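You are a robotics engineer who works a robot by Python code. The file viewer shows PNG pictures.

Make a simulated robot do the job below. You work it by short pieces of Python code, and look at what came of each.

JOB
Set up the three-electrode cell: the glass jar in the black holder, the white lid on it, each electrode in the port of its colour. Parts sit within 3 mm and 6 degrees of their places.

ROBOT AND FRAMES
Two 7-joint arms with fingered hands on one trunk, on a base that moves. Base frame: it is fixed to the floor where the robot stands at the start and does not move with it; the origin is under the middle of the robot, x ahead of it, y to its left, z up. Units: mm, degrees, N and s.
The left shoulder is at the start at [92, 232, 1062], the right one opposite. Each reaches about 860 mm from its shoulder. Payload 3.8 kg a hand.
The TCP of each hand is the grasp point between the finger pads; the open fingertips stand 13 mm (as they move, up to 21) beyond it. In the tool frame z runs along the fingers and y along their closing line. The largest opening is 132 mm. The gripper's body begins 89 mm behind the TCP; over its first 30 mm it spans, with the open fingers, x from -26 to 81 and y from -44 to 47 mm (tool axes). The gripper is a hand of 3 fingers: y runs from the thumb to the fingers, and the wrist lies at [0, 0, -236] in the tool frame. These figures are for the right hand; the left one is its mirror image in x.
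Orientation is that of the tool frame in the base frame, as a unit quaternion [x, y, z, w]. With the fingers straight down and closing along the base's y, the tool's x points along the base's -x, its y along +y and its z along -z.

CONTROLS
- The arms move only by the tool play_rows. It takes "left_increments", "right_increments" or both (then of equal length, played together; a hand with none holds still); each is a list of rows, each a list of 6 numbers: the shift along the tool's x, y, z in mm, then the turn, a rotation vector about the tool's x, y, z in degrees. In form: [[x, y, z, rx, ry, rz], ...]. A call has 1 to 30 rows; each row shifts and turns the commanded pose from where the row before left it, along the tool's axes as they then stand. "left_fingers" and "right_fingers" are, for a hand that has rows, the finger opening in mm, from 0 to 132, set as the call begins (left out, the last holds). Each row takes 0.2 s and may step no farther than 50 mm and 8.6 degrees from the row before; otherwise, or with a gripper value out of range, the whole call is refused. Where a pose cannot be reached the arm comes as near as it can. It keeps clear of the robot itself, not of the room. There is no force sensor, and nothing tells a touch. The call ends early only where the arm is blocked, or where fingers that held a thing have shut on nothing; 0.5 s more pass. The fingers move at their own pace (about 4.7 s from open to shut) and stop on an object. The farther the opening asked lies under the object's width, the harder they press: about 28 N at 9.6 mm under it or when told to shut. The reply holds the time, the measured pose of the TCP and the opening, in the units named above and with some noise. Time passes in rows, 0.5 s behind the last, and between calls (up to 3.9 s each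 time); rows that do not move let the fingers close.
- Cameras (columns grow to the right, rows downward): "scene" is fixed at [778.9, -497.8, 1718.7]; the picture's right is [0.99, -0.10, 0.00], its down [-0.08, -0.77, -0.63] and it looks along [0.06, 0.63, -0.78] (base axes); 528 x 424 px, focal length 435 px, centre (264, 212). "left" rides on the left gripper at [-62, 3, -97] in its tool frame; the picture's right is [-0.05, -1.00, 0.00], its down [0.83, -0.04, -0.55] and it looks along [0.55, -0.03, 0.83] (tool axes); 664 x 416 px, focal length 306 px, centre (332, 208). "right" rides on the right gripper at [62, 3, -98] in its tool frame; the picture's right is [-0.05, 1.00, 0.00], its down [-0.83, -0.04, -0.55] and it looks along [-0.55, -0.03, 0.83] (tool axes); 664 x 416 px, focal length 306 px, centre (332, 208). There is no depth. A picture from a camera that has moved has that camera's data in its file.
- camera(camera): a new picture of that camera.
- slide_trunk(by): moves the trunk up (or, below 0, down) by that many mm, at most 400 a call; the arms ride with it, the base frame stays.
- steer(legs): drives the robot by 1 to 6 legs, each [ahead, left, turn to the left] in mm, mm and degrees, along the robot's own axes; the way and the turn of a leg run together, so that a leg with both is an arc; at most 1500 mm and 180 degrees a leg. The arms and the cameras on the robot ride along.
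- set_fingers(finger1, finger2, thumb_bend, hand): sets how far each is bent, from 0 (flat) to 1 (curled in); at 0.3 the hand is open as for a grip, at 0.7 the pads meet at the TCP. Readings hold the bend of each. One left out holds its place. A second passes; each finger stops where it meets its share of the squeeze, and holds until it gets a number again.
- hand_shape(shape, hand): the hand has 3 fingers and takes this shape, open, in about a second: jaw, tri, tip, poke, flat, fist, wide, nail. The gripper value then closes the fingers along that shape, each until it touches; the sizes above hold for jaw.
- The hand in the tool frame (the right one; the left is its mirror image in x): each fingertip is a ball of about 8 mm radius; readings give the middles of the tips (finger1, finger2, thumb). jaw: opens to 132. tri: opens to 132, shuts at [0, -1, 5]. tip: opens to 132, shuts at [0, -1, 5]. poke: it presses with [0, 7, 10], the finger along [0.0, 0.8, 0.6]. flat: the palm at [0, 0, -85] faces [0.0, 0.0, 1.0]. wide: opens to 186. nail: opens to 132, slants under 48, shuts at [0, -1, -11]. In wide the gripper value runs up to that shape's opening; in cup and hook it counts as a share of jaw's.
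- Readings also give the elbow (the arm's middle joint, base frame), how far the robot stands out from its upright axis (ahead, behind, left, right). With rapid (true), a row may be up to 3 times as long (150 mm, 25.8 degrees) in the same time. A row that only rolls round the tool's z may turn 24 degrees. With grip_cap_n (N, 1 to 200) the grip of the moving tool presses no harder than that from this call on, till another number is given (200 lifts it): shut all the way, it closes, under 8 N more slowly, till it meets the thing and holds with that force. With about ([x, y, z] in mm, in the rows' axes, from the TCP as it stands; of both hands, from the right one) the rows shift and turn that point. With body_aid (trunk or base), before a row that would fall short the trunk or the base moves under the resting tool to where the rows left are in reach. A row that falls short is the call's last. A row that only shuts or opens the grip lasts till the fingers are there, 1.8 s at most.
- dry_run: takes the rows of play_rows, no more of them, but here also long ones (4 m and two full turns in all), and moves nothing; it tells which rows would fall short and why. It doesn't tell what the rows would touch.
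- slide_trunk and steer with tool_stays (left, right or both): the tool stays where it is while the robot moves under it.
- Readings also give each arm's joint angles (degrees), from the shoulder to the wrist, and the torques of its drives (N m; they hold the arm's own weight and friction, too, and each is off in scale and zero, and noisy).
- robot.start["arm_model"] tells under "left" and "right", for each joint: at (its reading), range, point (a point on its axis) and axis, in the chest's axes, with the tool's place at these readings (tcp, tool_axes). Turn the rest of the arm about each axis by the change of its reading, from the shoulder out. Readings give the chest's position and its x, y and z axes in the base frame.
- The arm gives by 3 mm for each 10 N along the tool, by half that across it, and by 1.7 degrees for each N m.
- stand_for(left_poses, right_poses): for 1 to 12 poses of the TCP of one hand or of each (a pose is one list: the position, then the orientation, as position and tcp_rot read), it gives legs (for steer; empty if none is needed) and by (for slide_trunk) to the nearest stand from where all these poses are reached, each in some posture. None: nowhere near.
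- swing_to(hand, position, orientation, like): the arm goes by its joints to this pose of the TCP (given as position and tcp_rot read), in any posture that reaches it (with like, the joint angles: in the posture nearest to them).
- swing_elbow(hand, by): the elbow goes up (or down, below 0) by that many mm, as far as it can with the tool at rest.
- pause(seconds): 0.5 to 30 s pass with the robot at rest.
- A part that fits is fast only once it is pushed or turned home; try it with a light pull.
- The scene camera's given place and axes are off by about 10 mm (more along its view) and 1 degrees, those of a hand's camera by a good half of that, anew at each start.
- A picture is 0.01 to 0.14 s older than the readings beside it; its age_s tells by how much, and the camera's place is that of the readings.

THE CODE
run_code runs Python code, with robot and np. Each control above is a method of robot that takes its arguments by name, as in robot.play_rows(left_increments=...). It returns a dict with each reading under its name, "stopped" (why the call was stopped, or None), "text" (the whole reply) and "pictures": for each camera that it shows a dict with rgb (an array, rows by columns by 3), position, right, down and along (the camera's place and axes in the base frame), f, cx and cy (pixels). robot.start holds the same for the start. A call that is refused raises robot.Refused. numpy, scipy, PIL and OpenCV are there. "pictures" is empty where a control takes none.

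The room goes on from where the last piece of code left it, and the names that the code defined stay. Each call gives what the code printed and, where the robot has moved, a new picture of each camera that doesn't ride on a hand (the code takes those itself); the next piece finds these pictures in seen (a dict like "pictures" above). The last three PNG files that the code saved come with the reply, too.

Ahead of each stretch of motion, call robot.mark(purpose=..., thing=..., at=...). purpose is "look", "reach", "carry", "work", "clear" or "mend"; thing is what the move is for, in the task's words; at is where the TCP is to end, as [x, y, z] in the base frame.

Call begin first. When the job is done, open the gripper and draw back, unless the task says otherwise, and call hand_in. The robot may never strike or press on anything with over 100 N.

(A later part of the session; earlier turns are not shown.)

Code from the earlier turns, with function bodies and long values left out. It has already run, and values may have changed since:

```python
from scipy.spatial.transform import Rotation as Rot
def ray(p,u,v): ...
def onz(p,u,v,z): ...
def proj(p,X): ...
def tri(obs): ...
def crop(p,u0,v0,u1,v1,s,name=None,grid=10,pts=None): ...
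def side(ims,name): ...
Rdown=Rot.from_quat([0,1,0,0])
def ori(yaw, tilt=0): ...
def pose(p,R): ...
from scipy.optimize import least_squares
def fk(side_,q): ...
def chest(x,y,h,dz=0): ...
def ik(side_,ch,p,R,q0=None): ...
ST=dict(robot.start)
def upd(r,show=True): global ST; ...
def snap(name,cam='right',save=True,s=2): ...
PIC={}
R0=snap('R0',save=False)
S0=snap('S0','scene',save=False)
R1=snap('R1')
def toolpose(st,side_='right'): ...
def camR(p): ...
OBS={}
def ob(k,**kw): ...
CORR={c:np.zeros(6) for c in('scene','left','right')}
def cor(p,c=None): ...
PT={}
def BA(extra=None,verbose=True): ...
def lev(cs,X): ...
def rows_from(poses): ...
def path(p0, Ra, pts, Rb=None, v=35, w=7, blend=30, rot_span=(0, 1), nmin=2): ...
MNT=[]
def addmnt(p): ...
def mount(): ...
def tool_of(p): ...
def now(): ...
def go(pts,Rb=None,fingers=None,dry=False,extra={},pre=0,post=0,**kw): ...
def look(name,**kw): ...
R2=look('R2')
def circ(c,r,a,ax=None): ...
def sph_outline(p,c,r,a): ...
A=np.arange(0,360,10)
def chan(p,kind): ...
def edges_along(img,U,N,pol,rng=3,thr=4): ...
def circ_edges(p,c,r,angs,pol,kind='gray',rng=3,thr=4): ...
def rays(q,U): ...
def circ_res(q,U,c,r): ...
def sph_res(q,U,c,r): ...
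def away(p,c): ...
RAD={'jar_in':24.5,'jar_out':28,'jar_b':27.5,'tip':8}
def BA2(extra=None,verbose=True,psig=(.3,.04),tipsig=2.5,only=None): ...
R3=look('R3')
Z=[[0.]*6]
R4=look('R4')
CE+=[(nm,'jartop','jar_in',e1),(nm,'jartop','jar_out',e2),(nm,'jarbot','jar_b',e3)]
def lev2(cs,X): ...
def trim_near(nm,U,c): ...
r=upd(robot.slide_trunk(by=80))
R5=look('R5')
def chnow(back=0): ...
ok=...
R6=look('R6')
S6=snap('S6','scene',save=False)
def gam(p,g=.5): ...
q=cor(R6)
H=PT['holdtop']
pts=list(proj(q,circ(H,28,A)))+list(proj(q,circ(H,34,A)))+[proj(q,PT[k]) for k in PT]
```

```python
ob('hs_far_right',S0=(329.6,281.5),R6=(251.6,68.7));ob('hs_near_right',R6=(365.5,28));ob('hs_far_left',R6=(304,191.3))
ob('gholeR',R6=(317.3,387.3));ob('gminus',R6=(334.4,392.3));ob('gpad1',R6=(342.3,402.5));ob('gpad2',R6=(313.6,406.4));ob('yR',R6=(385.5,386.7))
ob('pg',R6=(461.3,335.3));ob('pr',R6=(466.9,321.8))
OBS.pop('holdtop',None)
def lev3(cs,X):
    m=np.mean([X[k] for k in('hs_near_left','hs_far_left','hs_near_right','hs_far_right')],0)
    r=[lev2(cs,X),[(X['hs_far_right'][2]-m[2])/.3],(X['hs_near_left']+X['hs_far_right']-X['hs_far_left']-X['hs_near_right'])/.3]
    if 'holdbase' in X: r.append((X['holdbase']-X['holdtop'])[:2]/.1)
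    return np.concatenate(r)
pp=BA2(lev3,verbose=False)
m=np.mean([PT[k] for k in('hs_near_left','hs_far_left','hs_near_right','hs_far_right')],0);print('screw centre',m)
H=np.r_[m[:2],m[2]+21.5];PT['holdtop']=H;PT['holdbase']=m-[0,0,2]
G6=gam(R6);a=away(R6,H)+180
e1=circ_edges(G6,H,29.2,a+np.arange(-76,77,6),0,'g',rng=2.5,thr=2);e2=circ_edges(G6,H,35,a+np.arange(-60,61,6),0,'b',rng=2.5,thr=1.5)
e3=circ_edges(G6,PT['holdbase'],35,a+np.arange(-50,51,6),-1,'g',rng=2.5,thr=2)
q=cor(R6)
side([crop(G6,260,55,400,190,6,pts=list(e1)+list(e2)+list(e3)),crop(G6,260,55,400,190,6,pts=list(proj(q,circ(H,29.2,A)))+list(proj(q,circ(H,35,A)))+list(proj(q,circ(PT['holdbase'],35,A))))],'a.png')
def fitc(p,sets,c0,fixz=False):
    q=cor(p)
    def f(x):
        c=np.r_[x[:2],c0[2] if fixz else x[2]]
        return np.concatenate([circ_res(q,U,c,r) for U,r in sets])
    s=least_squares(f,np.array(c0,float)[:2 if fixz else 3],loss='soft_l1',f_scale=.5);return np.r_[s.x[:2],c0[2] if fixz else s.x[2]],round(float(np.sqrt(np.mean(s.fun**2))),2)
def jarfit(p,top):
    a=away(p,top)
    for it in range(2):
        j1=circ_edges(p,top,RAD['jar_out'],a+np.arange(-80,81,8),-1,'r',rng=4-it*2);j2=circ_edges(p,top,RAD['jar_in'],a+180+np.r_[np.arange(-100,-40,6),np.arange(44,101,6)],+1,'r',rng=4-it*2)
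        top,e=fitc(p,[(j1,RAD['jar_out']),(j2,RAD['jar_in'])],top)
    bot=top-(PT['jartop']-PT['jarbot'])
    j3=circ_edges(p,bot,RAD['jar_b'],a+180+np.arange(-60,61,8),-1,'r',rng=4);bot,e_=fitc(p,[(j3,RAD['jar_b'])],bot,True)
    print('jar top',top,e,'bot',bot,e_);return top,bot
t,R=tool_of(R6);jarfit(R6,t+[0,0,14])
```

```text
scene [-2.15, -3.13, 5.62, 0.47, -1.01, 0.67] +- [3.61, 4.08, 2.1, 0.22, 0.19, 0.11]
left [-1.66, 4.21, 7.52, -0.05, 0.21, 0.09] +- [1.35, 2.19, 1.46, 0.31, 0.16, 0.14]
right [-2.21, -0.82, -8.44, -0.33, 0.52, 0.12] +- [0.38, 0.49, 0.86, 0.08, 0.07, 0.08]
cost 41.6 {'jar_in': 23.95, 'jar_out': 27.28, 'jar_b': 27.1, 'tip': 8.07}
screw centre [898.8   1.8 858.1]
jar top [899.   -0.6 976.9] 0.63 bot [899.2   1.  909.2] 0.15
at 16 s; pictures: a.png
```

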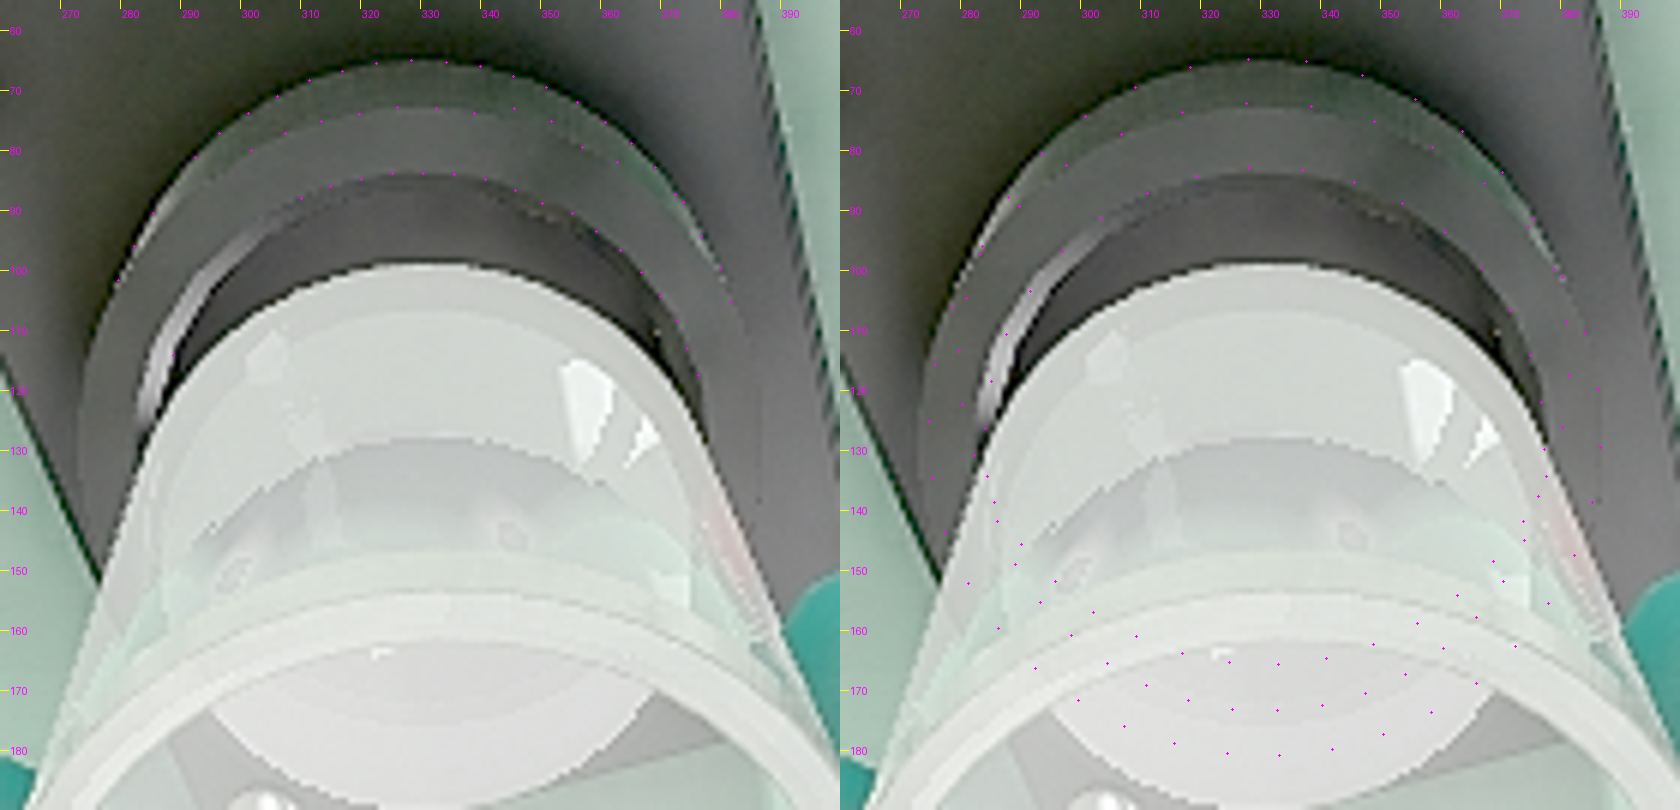

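```python
RAD.update(h_in=28.6,h_out=35.2)
e1=e1[e1[:,0]>312]
CE+=[('R6','holdtop','h_in',e1),('R6','holdtop','h_out',e2),('R6','holdbase','h_out',e3)]
G0=gam(R0);a0=away(R0,H)
f1=circ_edges(G0,H,28.6,np.arange(0,360,10),+1,rng=1.5,thr=3);f2=circ_edges(G0,H,35.2,a0+180+np.arange(-70,71,10),-1,rng=1.5,thr=3);f3=circ_edges(R0,H,35.2,a0+np.r_[np.arange(-80,-30,10),np.arange(10,71,10)],+1,rng=1.5,thr=3)
CE+=[('R0','holdtop','h_in',f1),('R0','holdtop','h_out',np.r_[f2,f3])]
GS=gam(S0)
g1=circ_edges(GS,H,28.6,np.arange(0,360,15),+1,rng=1.5,thr=3);CE+=[('S0','holdtop','h_in',g1)]
pp=BA2(lev3,only=('jar','hold','hs','p','rack'))
H=PT['holdtop'];ims=[]
for G,box,s in((G0,(425,270,490,325),13),(GS,(282,257,326,300),16)):
    q=cor(G);aa=away(G,H)+np.arange(-60,61,10)
    ims.append(crop(gam(G,.8),*box,s,pts=list(proj(q,circ(np.r_[H[:2],856],RAD['h_in'],aa)))+list(proj(q,circ(np.r_[H[:2],856],RAD['h_out'],aa+180)))))
side(ims,'a.png')
for p in (R4,R5,R6):
    t,R=tool_of(p);a_,b_=jarfit(p,t+[0,0,14.5]);print(R.inv().apply(a_-t),R.inv().apply(b_-t))
```

```text
scene [-4.0, -8.26, 4.68, 0.23, -0.89, 0.65] +- [3.44, 4.0, 2.11, 0.21, 0.18, 0.12]
left [-1.41, 3.71, 7.16, -0.11, 0.22, 0.14] +- [1.34, 2.17, 1.44, 0.31, 0.16, 0.13]
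right [-2.32, -0.93, -8.19, -0.38, 0.52, 0.15] +- [0.37, 0.48, 0.85, 0.08, 0.07, 0.07]
cost 110.0 {'jar_in': 23.95, 'jar_out': 27.27, 'jar_b': 27.06, 'tip': 8.13, 'h_in': 28.58, 'h_out': 34.84}
hs_near_left [840.5   9.1 858.8] [0.6 0.6 1.2] {'S0': [-0.1, 0.4], 'R0': [0.3, -0.1]}
hs_far_left [892.   60.4 858.9] [0.4 0.6 1.2] {'S0': [0.0, 0.2], 'R0': [0.5, 0.1], 'L1': [0.0, -0.0], 'R6': [0.0, -0.2]}
hs_near_right [905.8 -56.7 858.6] [0.4 0.5 1.3] {'S0': [0.1, -0.0], 'R0': [0.6, 0.2], 'R6': [0.1, -0.1]}
pb [658.6 120.3 871.8] [0.5 0.6 1.2] {'S0': [0.1, 0.2], 'R0': [0.1, 0.2], 'L1': [-0.1, 0.1]}
pg [671.4 139.7 872. ] [0.5 0.5 1.1] {'S0': [0.2, 0.3], 'R0': [0.3, 0.2], 'L1': [-0.2, 0.2], 'R6': [-0.1, -0.2]}
pr [682.  119.  872.1] [0.5 0.5 1.1] {'S0': [-0.1, 0.3], 'R0': [0.2, 0.2], 'L1': [-0.1, 0.1], 'R6': [-0.1, -0.2]}
rackscrew [1035.6  -80.5  853.4] [1.4 1.  1.9] {'S0': [-0.0, 0.2], 'R0': [0.2, 0.1]}
racktopfl [1057.2  -75.   920.9] [1.3 0.9 1.7] {'S0': [0.0, 0.2], 'R0': [0.1, 0.0]}
rackbase_nl [1012.6  -91.9  851.4] [1.2 0.9 1.8] {'S0': [-0.1, 0.3], 'R0': [0.3, 0.2]}
rackbase_nr [1147.1 -227.9  851.4] [1.6 0.9 1.8] {'S0': [-0.0, 0.2], 'R0': [0.2, 0.1]}
jartop [1130.2  244.3  920.2] [0.5 0.5 1.1] {'S0': [-0.5, 0.3], 'R1': [0.1, 0.5]}
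hs_far_right [957.4  -5.5 858.8] [0.5 0.5 1.3] {'S0': [0.2, 0.1], 'R6': [0.1, 0.1]}
jarbot [1130.1  244.4  852.6] [0.5 0.5 1.5] {}
holdtop [898.9   1.1 881.4] [0.4 0.4 1.2] {}
holdbase [899.    1.2 860. ] [0.4 0.4 1.7] {}
[('R1', 'jar_in', 25, 0.2), ('R1', 'jar_out', 21, 0.2), ('R2', 'jar_in', 24, 0.16), ('R2', 'jar_out', 21, 0.2), ('R2', 'jar_b', 16, 0.14), ('R3', 'jar_in', 24, 0.19), ('R3', 'jar_out', 21, 0.21), ('R3', 'jar_b', 16, 0.16), ('R6', 'h_in', 16, 0.36), ('R6', 'h_out', 18, 0.86), ('R6', 'h_out', 17, 0.19), ('R0', 'h_in', 21, 0.6), ('R0', 'h_out', 24, 0.26), ('S0', 'h_in', 24, 0.51)]
{'L0': [0.04, 0.13, 0.05, -0.02, 0.01, -0.01], 'L1': [-0.04, -0.11, -0.04, 0.01, -0.01, 0.01], 'R0': [0.23, 0.68, -0.25, -0.09, 0.06, 0.04], 'R1': [-0.35, -0.4, -0.21, 0.04, -0.04, -0.0], 'R2': [0.11, -0.0, 0.08, -0.01, 0.01, 0.0], 'R3': [0.17, 0.27, 0.07, 0.01, -0.01, -0.01], 'R6': [0.29, -0.37, 0.38, 0.03, 0.02, -0.0]}
jar top [1129.2  244.3  920.7] 0.28 bot [1129.9  244.1  853.2] 0.14
[  0.5   0.2 -14.6] [ 0.  -0.6 52.9]
jar top [1130.   244.6  999.3] 0.55 bot [1131.   244.5  931.8] 0.17
[  0.9   0.  -15. ] [-0.1 -0.5 52.6]
jar top [899.1  -0.5 976.8] 0.63 bot [899.2   1.1 909.2] 0.15
[  1.2   0.1 -15.4] [ 0.1 -0.5 52.1]
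at 16 s; pictures: a.png
```

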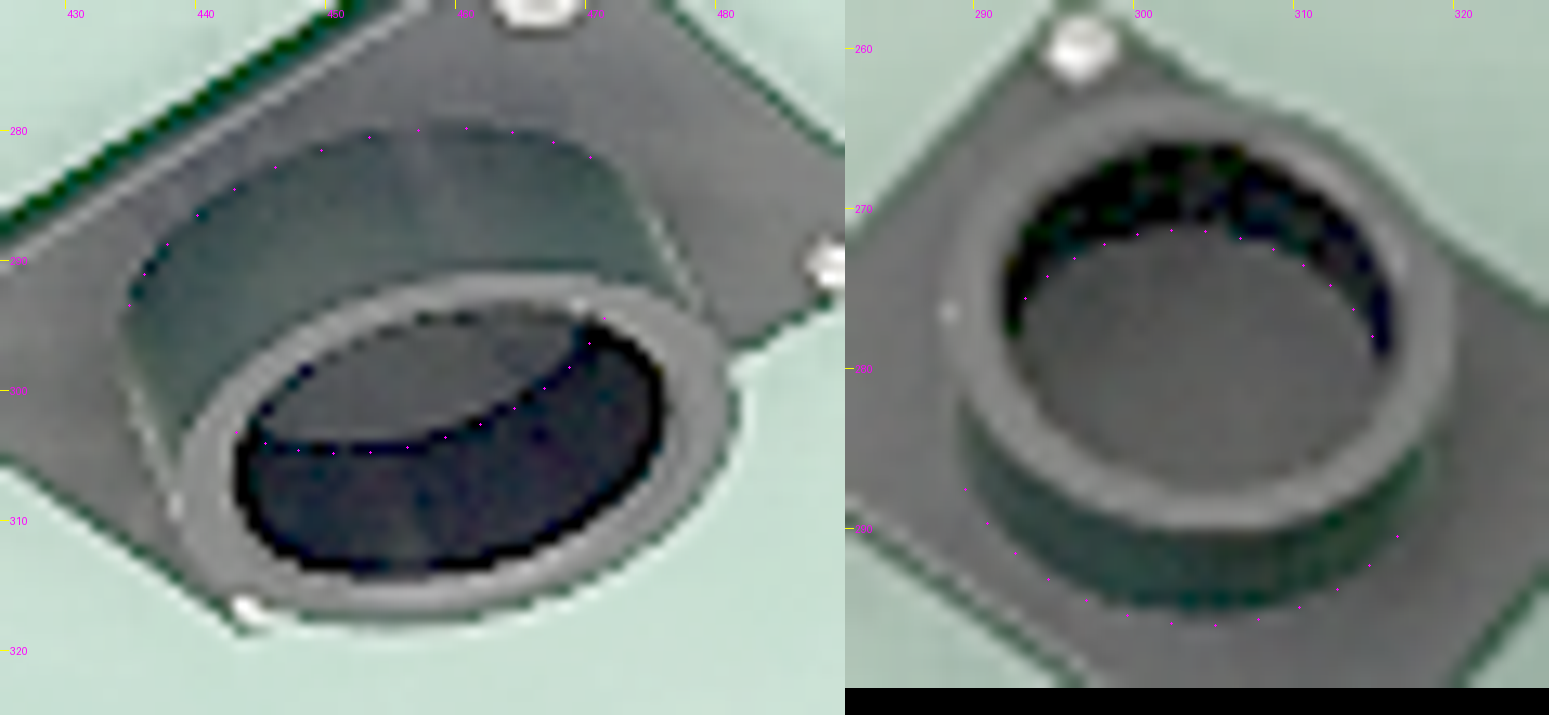

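```python
CE[:]=[c for c in CE if not(c[0] in('R0','S0') and c[2]=='h_in') and not(c[0]=='R6' and c[1]=='holdtop' and c[2]=='h_out')]
go([[898.3,1.1,936]],ori(120),v=12)
R7=look('R7',save=False);t,R=tool_of(R7);jarfit(R7,t+[0,0,14.5])
q=cor(R7);H=PT['holdtop']
crop(gam(R7),215,0,425,235,4,'a.png',pts=list(proj(q,circ(H,28.6,A)))+list(proj(q,circ(H,35,A)))+[proj(q,PT[k]) for k in PT])
```

```text
3 rows
stopped None
  time 16.7
  right_position [896.5, -0.1, 936.6]
  right_tcp_rot [0.866, -0.5, 0.0, 0.001]
  right_grip_width 45.7
  right_fingertips [[11.8, 30.8, 5.2], [-11.8, 30.3, 5.0], [0.2, -31.6, 4.6]]
  right_bend [0.56, 0.57, 0.56]
  right_joint angles [100.9, 80.6, -76.1, 110.7, -81.0, 84.9, 80.0]
  right_joint torques [12.28, 4.78, 7.32, -1.77, 0.02, 0.06, 0.02]
  robot x, y, heading [419.3, -243.4, 57.6]
  chest position [431.4, -226.9, 1131.0]
["right joints allow a turn about the tool's z of: [90.0, -250.0]"]
R7 tool [897.    1.8 935.6] [120.03, 0.06, -0.22] mnt [60.28, 2.12, -96.64]
jar top [897.6   1.2 950.7] 0.5 bot [897.5   2.1 883.2] 0.14
at 17 s; pictures: scene, a.png
```

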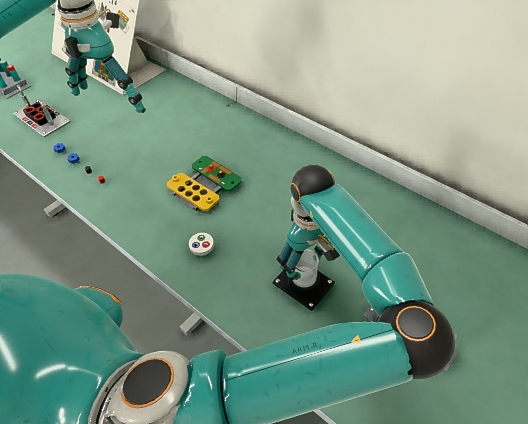

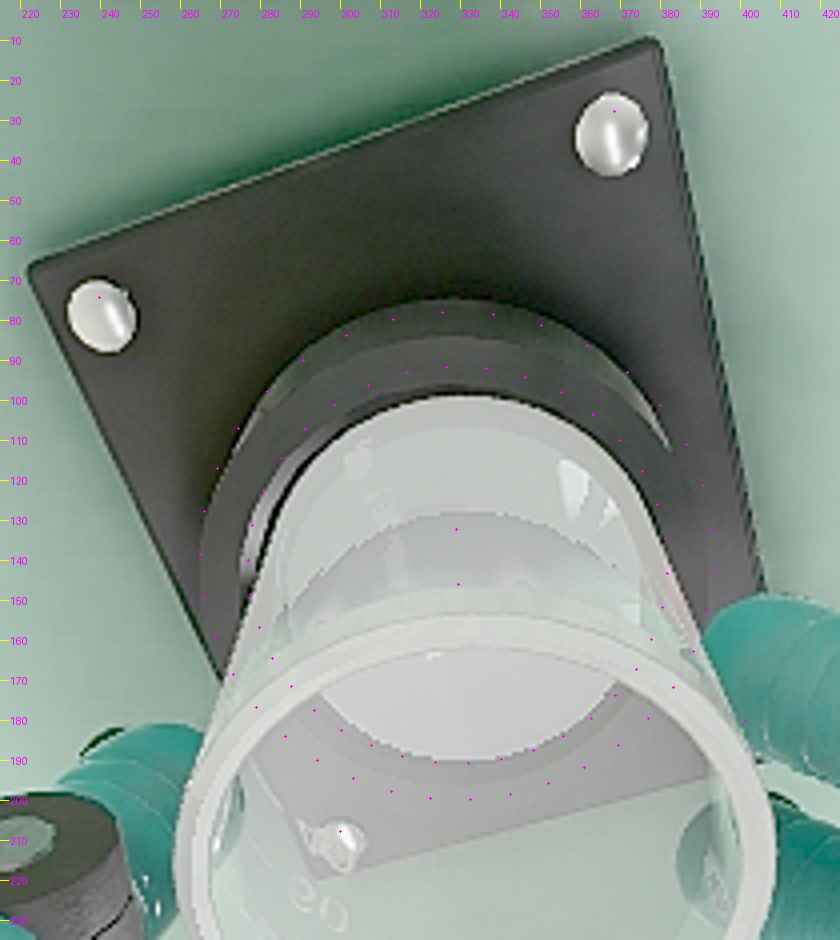

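```python
def blob(p,u,v,rad,thr=None,kind='gray'):
    img=chan(p,kind);yy,xx=np.mgrid[:img.shape[0],:img.shape[1]]+.5
    for it in range(3):
        m=(xx-u)**2+(yy-v)**2<rad**2;vals=img[m];lo=np.percentile(vals,15);t=thr or lo+.35*(np.percentile(vals,85)-lo)
        w=np.clip((vals-lo)/(t-lo)-.5,0,1);u,v=(xx[m]*w).sum()/w.sum(),(yy[m]*w).sum()/w.sum()
    return (round(float(u),2),round(float(v),2))
print(R7['position'].tolist(),R7['along'].tolist(),R7['age_s'],blob(R7,240.5,79,12),blob(R7,367.7,33.5,13))
for i in range(3):
    p=snap('R7b',save=False);print(p['position'].tolist(),p['along'].tolist(),p['age_s'],blob(p,240.5,79,12),blob(p,367.7,33.5,13))
print(np.array([m[0] for m in MNT]).round(2).tolist())
mR=mount()[1];print([(m[1]*mR.inv()).as_rotvec(degrees=True).round(2).tolist() for m in MNT])
crop(gam(p),255,70,405,230,7,'a.png')
```

```text
[924.9, -53.2, 1033.3] [-0.2536, 0.4911, -0.8334] 0.047 (240.46, 79.1) (368.02, 33.62)
[924.9, -53.2, 1033.3] [-0.2536, 0.4911, -0.8334] 0.047 (240.46, 79.09) (368.02, 33.62)
[924.9, -53.2, 1033.3] [-0.2536, 0.4911, -0.8334] 0.047 (240.46, 79.09) (368.02, 33.62)
[924.9, -53.2, 1033.3] [-0.2536, 0.4911, -0.8334] 0.047 (240.46, 79.09) (368.02, 33.62)
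[[62.9, 2.5, -97.6], [61.84, 4.24, -97.6], [62.47, 3.3, -96.46], [61.29, 4.52, -96.78], [61.07, 4.34, -96.95], [62.19, 4.4, -98.95], [62.67, 3.93, -98.81], [60.28, 2.12, -96.64]]
[[0.15, 0.01, 0.04], [-0.0, -0.05, 0.08], [0.04, 0.05, -0.08], [-0.03, -0.18, -0.02], [-0.11, -0.02, 0.04], [-0.01, 0.01, -0.02], [0.04, 0.06, 0.0], [-0.06, 0.1, -0.03]]
at 17 s; pictures: a.png
```

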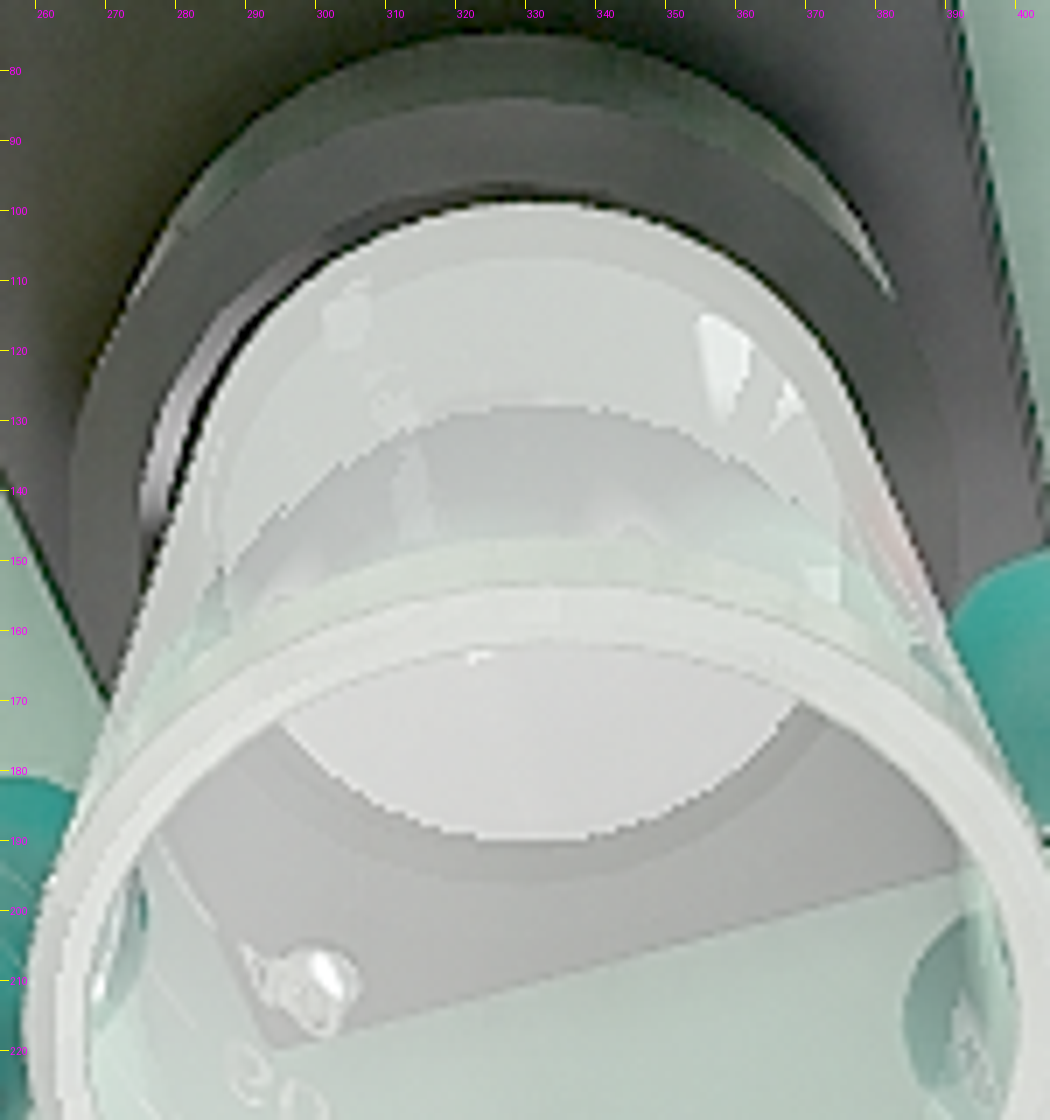

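```python
def fuse(p):
    if 'raw' not in p: p['raw']=(np.array(p['position']),camR(p))
    mt,mR=mount();t,R=toolpose(p['st'])
    p['position']=(p['raw'][0]+t+R.apply(mt))/2
    M=Rot.concatenate([p['raw'][1],R*mR]).mean(weights=[.65,.35]).as_matrix()
    p.update(right=M[:,0],down=M[:,1],along=M[:,2],_M=M)
for p in (R0,R1,R2,R3,R4,R5,R6,R7): fuse(p)
def look(name,**kw):
    p=snap(name,**kw);addmnt(p);fuse(p);t,R=tool_of(p)
    print(name,'tool',t,(R*Rdown.inv()).as_euler('zyx',degrees=True).round(2).tolist(),'age',p['age_s']);return p
def now():
    p=snap('_tmp',save=False);fuse(p);return tool_of(p)
CORR['done']=np.zeros(6)
def fixed(q):
    q=dict(q);q['cam']='done';q.pop('_M',None);return q
ob('hs_far_right',R7=blob(R7,240.5,79,12),R6=blob(R6,251.6,68.7,11));ob('hs_near_right',R7=blob(R7,367.7,33.5,13),R6=blob(R6,365.5,28,12));ob('hs_far_left',R7=(299.8,210.7))
G7=gam(R7)
U=np.array([(265,141),(391.7,142),(330,196),(327,83.8)]);CE.append(('R7','holdtop','h_out',U))
U=np.array([(272.8,127),(386.4,128),(331,175.3),(328,72.7)]);CE.append(('R6','holdtop','h_out',U))
def lev4(cs,X):
    m=np.mean([X[k] for k in('hs_near_left','hs_far_left','hs_near_right','hs_far_right')],0)
    return np.r_[lev3(cs,X),(m-X['holdtop'])[:2]/.3]
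pp=BA2(lev4,psig=(.55,.06),only=('jar','hold','hs','p','rack'))
for nm in('R6','R7'):
    t,R=tool_of(PIC[nm]);print(t);jarfit(fixed(pp[nm]),t+[0,0,14.5])
```

```text
scene [-4.0, -3.29, 6.85, 0.47, -0.91, 0.65] +- [3.64, 4.09, 2.15, 0.22, 0.19, 0.12]
left [-1.45, 4.17, 7.73, -0.04, 0.22, 0.14] +- [1.44, 2.22, 1.53, 0.31, 0.17, 0.15]
right [-2.13, -0.89, -8.56, -0.32, 0.46, 0.11] +- [0.39, 0.49, 0.9, 0.08, 0.08, 0.08]
cost 163.0 {'jar_in': 23.91, 'jar_out': 27.23, 'jar_b': 27.06, 'tip': 8.15, 'h_in': 28.91, 'h_out': 34.75}
hs_near_left [840.    9.3 858.7] [0.6 0.6 1.2] {'S0': [-0.1, 0.2], 'R0': [0.1, 0.0]}
hs_far_left [891.6  60.7 858.9] [0.5 0.6 1.2] {'S0': [0.1, -0.1], 'R0': [0.6, 0.3], 'L1': [0.1, -0.1], 'R6': [-0.1, -0.1], 'R7': [0.3, -0.6]}
hs_near_right [905.1 -56.3 858.5] [0.5 0.5 1.2] {'S0': [0.0, -0.3], 'R0': [0.5, 0.2], 'R6': [0.3, -0.0], 'R7': [-0.2, -0.3]}
pb [658.3 120.6 871.7] [0.6 0.7 1.2] {'S0': [-0.0, -0.1], 'R0': [0.0, 0.2], 'L1': [-0.1, 0.1]}
pg [671.2 139.9 871.9] [0.6 0.6 1.2] {'S0': [0.1, 0.1], 'R0': [0.1, 0.2], 'L1': [-0.2, 0.1], 'R6': [-0.1, -0.2]}
pr [681.7 119.2 871.9] [0.6 0.6 1.2] {'S0': [-0.2, 0.1], 'R0': [0.0, 0.1], 'L1': [-0.1, 0.0], 'R6': [-0.1, -0.1]}
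rackscrew [1034.6  -80.2  852.9] [1.4 1.  1.9] {'S0': [-0.0, 0.1], 'R0': [0.1, 0.0]}
racktopfl [1056.1  -74.9  920.2] [1.4 1.  1.7] {'S0': [-0.0, -0.0], 'R0': [-0.0, -0.0]}
rackbase_nl [1011.7  -91.6  851. ] [1.3 1.  1.8] {'S0': [-0.1, 0.2], 'R0': [0.2, 0.2]}
rackbase_nr [1145.5 -227.4  851. ] [1.7 1.  1.8] {'S0': [-0.0, 0.1], 'R0': [0.1, 0.0]}
jartop [1130.   244.   920.8] [0.6 0.6 1.2] {'S0': [-0.1, 0.0], 'R1': [0.1, 0.5]}
hs_far_right [956.8  -5.  858.7] [0.5 0.6 1.2] {'S0': [0.2, -0.2], 'R6': [0.1, 0.2], 'R7': [-0.0, -0.1]}
jarbot [1130.  244.  853.] [0.6 0.6 1.6] {}
holdtop [898.6   1.8 880.9] [0.4 0.5 1.2] {}
holdbase [898.6   1.7 857.8] [0.4 0.5 1.7] {}
[('R1', 'jar_in', 25, 0.18), ('R1', 'jar_out', 21, 0.19), ('R2', 'jar_in', 24, 0.15), ('R2', 'jar_out', 21, 0.2), ('R2', 'jar_b', 16, 0.13), ('R3', 'jar_in', 24, 0.18), ('R3', 'jar_out', 21, 0.21), ('R3', 'jar_b', 16, 0.13), ('R6', 'h_in', 16, 0.41), ('R6', 'h_out', 17, 0.13), ('R0', 'h_out', 24, 0.22), ('R7', 'h_out', 4, 3.54), ('R6', 'h_out', 4, 3.63)]
{'L0': [0.1, 0.25, 0.12, -0.02, 0.01, -0.01], 'L1': [-0.12, -0.17, -0.09, 0.02, -0.01, 0.01], 'R0': [0.38, 0.77, 0.02, -0.05, 0.04, 0.04], 'R1': [-0.2, -0.15, -0.33, 0.01, -0.03, 0.02], 'R2': [-0.14, -0.36, 0.14, -0.0, -0.0, 0.0], 'R3': [0.5, 0.56, 0.22, 0.0, -0.01, -0.01], 'R6': [0.67, -0.01, 0.45, 0.01, 0.03, -0.0], 'R7': [-0.07, -0.54, -0.37, 0.02, 0.01, -0.01]}
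[898.4   0.8 960.8]
jar top [898.3  -0.5 976. ] 0.62 bot [898.3   1.1 908.2] 0.18
[896.8   0.8 936.1]
jar top [897.8  -0.7 951.5] 0.61 bot [897.7   0.3 883.6] 0.13
at 17 s; pictures: none, as the robot has not moved
```

```python
CE[:]=CE[:-2]
CE+=[('R7','holdtop','h_out',np.array([(265,141),(391.7,142),(327,83.8)])),('R7','holdtop','h_in',np.array([(330,196),(274.9,141),(327,96)])),
('R6','holdtop','h_out',np.array([(272.8,127),(386.4,128),(328,72.7)])),('R6','holdtop','h_in',np.array([(331,175.3),(282.4,122)]))]
pp=BA2(lev4,psig=(.55,.06),only=('jar','hold','hs','p'))
for nm in('R6','R7'):
    t,R=tool_of(PIC[nm]);print(t);jarfit(fixed(pp[nm]),t+[0,0,14.5])
```

```text
scene [-3.29, -4.0, 7.16, 0.45, -0.94, 0.65] +- [3.62, 4.11, 2.15, 0.22, 0.19, 0.12]
left [-1.32, 4.29, 7.39, -0.05, 0.23, 0.16] +- [1.43, 2.22, 1.52, 0.31, 0.16, 0.14]
right [-2.12, -1.04, -8.71, -0.37, 0.46, 0.12] +- [0.39, 0.48, 0.9, 0.08, 0.08, 0.08]
cost 45.4 {'jar_in': 23.9, 'jar_out': 27.23, 'jar_b': 27.03, 'tip': 8.13, 'h_in': 29.37, 'h_out': 34.99}
hs_near_left [840.3   9.4 859.3] [0.6 0.6 1.2] {'S0': [-0.1, 0.2], 'R0': [0.1, -0.0]}
hs_far_left [891.7  60.5 859.4] [0.5 0.6 1.2] {'S0': [0.1, -0.0], 'R0': [0.3, 0.1], 'L1': [0.1, -0.1], 'R6': [-0.2, -0.1], 'R7': [0.2, -0.3]}
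hs_near_right [905.2 -56.4 859.2] [0.5 0.5 1.2] {'S0': [0.0, -0.2], 'R0': [0.4, 0.1], 'R6': [0.1, -0.0], 'R7': [-0.0, -0.2]}
pb [658.5 120.6 872.3] [0.6 0.7 1.2] {'S0': [-0.0, -0.1], 'R0': [-0.0, 0.2], 'L1': [-0.1, 0.1]}
pg [671.4 139.8 872.4] [0.6 0.6 1.1] {'S0': [0.1, 0.1], 'R0': [0.0, 0.1], 'L1': [-0.2, 0.1], 'R6': [-0.1, -0.0]}
pr [681.9 119.1 872.5] [0.6 0.6 1.1] {'S0': [-0.2, 0.1], 'R0': [-0.1, 0.1], 'L1': [-0.1, 0.0], 'R6': [-0.1, 0.0]}
jartop [1129.9  244.   921.1] [0.6 0.6 1.2] {'S0': [-0.1, 0.1], 'R1': [0.1, 0.5]}
hs_far_right [956.8  -5.3 859.3] [0.5 0.5 1.2] {'S0': [0.2, -0.0], 'R6': [0.0, 0.1], 'R7': [0.0, -0.0]}
jarbot [1129.9  244.   853.4] [0.6 0.6 1.6] {}
holdtop [898.7   2.  882. ] [0.4 0.5 1.1] {}
holdbase [898.6   1.9 858.1] [0.4 0.5 1.7] {}
[('R1', 'jar_in', 25, 0.18), ('R1', 'jar_out', 21, 0.19), ('R2', 'jar_in', 24, 0.15), ('R2', 'jar_out', 21, 0.2), ('R2', 'jar_b', 16, 0.13), ('R3', 'jar_in', 24, 0.17), ('R3', 'jar_out', 21, 0.21), ('R3', 'jar_b', 16, 0.13), ('R6', 'h_in', 16, 0.33), ('R6', 'h_out', 17, 0.13), ('R0', 'h_out', 24, 0.15), ('R7', 'h_out', 3, 0.27), ('R7', 'h_in', 3, 0.13), ('R6', 'h_out', 3, 0.22), ('R6', 'h_in', 2, 0.4)]
{'L0': [0.08, 0.22, 0.1, -0.02, 0.01, -0.01], 'L1': [-0.1, -0.14, -0.07, 0.02, -0.01, 0.01], 'R0': [0.42, 0.84, -0.08, -0.08, 0.06, 0.03], 'R1': [-0.19, -0.21, -0.37, 0.01, -0.02, 0.02], 'R2': [-0.12, -0.34, 0.1, 0.0, -0.0, 0.0], 'R3': [0.53, 0.65, 0.2, 0.0, -0.01, -0.01], 'R6': [0.75, -0.04, 0.38, 0.01, 0.02, 0.01], 'R7': [-0.14, -0.7, -0.17, 0.04, 0.0, -0.01]}
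[898.4   0.8 960.8]
jar top [898.3  -0.7 976.2] 0.64 bot [898.3   0.9 908.6] 0.18
[896.8   0.8 936.1]
jar top [897.9  -0.8 951.4] 0.63 bot [897.9   0.1 883.7] 0.13
at 17 s; pictures: none, as the robot has not moved
```

```python
def rel(steps,fingers=None,rots=None,**extra):
    # steps: base-frame shifts, one per row
    p0,Ra=now();rows=[]
    for i,s in enumerate(steps):
        rv=np.zeros(3) if rots is None else Ra.inv().apply(np.array(rots[i],float))
        rows.append([float(x) for x in np.r_[Ra.inv().apply(np.array(s,float)),rv]]);Ra=Ra*Rot.from_rotvec(rv,degrees=True)
    a=dict(right_increments=rows,**extra)
    if fingers is not None:a['right_fingers']=fingers
    return upd(robot.play_rows(**a))
rel([[.8,2.0,-1],[0,.1,-4],[0,0,-7],[0,0,-7],[0,0,-4],[0,0,-2]])
R8=look('R8',save=False);S8=snap('S8','scene',save=False)
def pnp(p,obs,psig=(.55,.06),csets=()):
    def f(x):
        q=cor(p,CORR[p['cam']]+x)
        return np.concatenate([x/np.repeat(psig,3)]+[(proj(q,PT[k])-uv)/.3 for k,uv in obs.items()]+[circ_res(q,U,c,r)/(0.25*max(1,np.sqrt(len(U)/6))) for U,c,r in csets])
    s=least_squares(f,np.zeros(6),loss='soft_l1',f_scale=2);print('pnp',s.x.round(2).tolist(),'cost',round(s.cost,1));return fixed(cor(p,CORR[p['cam']]+s.x))
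def screws(p,ks=('hs_far_right','hs_near_right')):
    q=cor(p);return {k:blob(p,*proj(q,PT[k]),6.7*q['f']/((PT[k]-q['position'])@q['along'])) for k in ks}
q8=pnp(R8,screws(R8));jarfit(q8,tool_of(R8)[0]+[0,0,14.5])
side([crop(gam(R8),200,0,440,290,3),crop(S8,270,220,345,315,8)],'a.png')
```

```text
stopped None
  time 18.0
  right_position [898.2, 4.1, 913.3]
  right_tcp_rot [0.865, -0.501, 0.0, 0.001]
  right_grip_width 46.9
  right_fingertips [[11.8, 30.8, 5.2], [-11.8, 30.3, 5.0], [0.2, -31.6, 4.6]]
  right_bend [0.56, 0.57, 0.56]
  right_joint angles [98.4, 79.4, -76.9, 110.2, -83.2, 82.5, 80.1]
  right_joint torques [10.19, 4.11, 5.38, -1.24, -0.17, -0.27, 0.03]
  robot x, y, heading [419.3, -243.4, 57.6]
  chest position [431.1, -227.2, 1131.2]
R8 tool [898.    3.8 913.1] [119.94, 0.05, -0.12] age 0.027
pnp [-0.01, -0.78, -0.08, 0.02, 0.01, -0.01] cost 1.1
jar top [898.7   2.2 928.6] 0.41 bot [897.8   4.3 860.9] 0.91
at 18 s; pictures: scene, a.png
```

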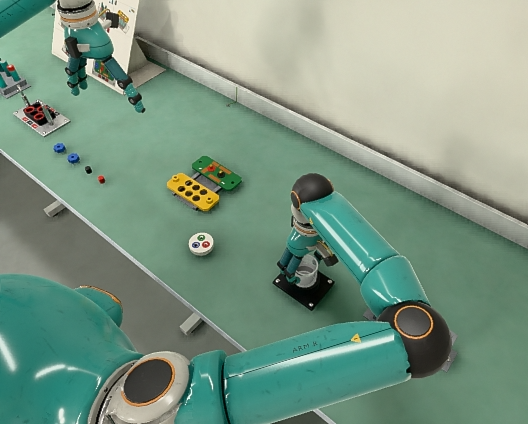

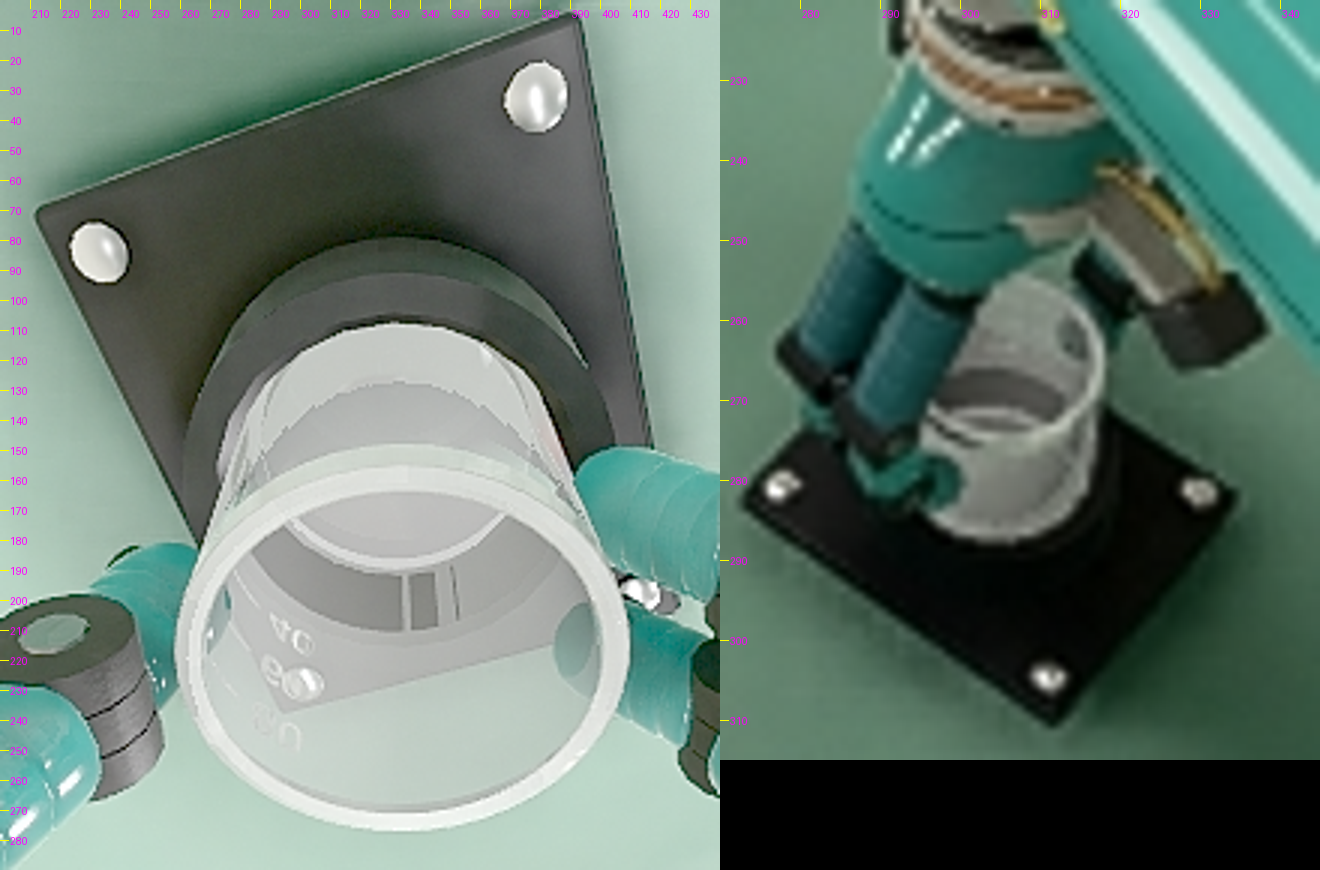

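```python
robot.mark(purpose='clear',thing='glass jar',at=[898,3,965])
upd(robot.play_rows(right_increments=Z,right_fingers=78))
R9=look('R9',save=False)
robot.mark(purpose='reach',thing='white lid',at=[670.6,126.5,872])
go([[898,3,975],[740,85,950],[690,112,912]],ori(135),blend=28,rot_span=(.2,1))
R10=look('R10');S10=snap('S10','scene',save=False)
side([crop(gam(R9),200,0,440,290,3),crop(S10,270,235,345,315,10)],'a.png')
```

```text
stopped None
  time 19.4
  right_position [897.6, 3.0, 910.7]
  right_tcp_rot [0.866, -0.5, 0.0, 0.001]
  right_grip_width 76.4
  right_fingertips [[12.0, 47.0, 5.9], [-11.6, 46.3, 4.8], [0.2, -48.0, 3.9]]
  right_bend [0.47, 0.47, 0.47]
  right_joint angles [98.2, 79.4, -77.0, 110.3, -83.5, 82.3, 80.2]
  right_joint torques [12.6, 5.8, 6.91, -1.29, -0.01, 0.13, 0.09]
  robot x, y, heading [419.3, -243.4, 57.6]
  chest position [431.4, -227.0, 1131.0]
R9 tool [898.3   2.7 910.6] [120.02, 0.01, -0.18] age 0.025
12 rows
stopped None
  time 22.3
  right_position [689.5, 112.1, 912.0]
  right_tcp_rot [0.923, -0.385, 0.001, 0.0]
  right_grip_width 76.8
  right_fingertips [[12.0, 47.0, 5.9], [-11.6, 46.3, 4.8], [0.2, -48.0, 3.9]]
  right_bend [0.47, 0.47, 0.47]
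  right_joint angles [108.1, 44.8, -78.3, 103.6, -85.5, 85.2, 94.6]
  right_joint torques [15.1, 4.84, 7.38, -1.0, -0.07, 0.0, 0.12]
  robot x, y, heading [419.2, -243.4, 57.6]
  chest position [431.0, -227.7, 1132.5]
["right joints allow a turn about the tool's z of: [80.0, -260.0]"]
R10 tool [689.8 112.8 911.7] [134.69, -0.1, -0.01] age 0.036
at 22 s; pictures: scene, R10.png, a.png
```

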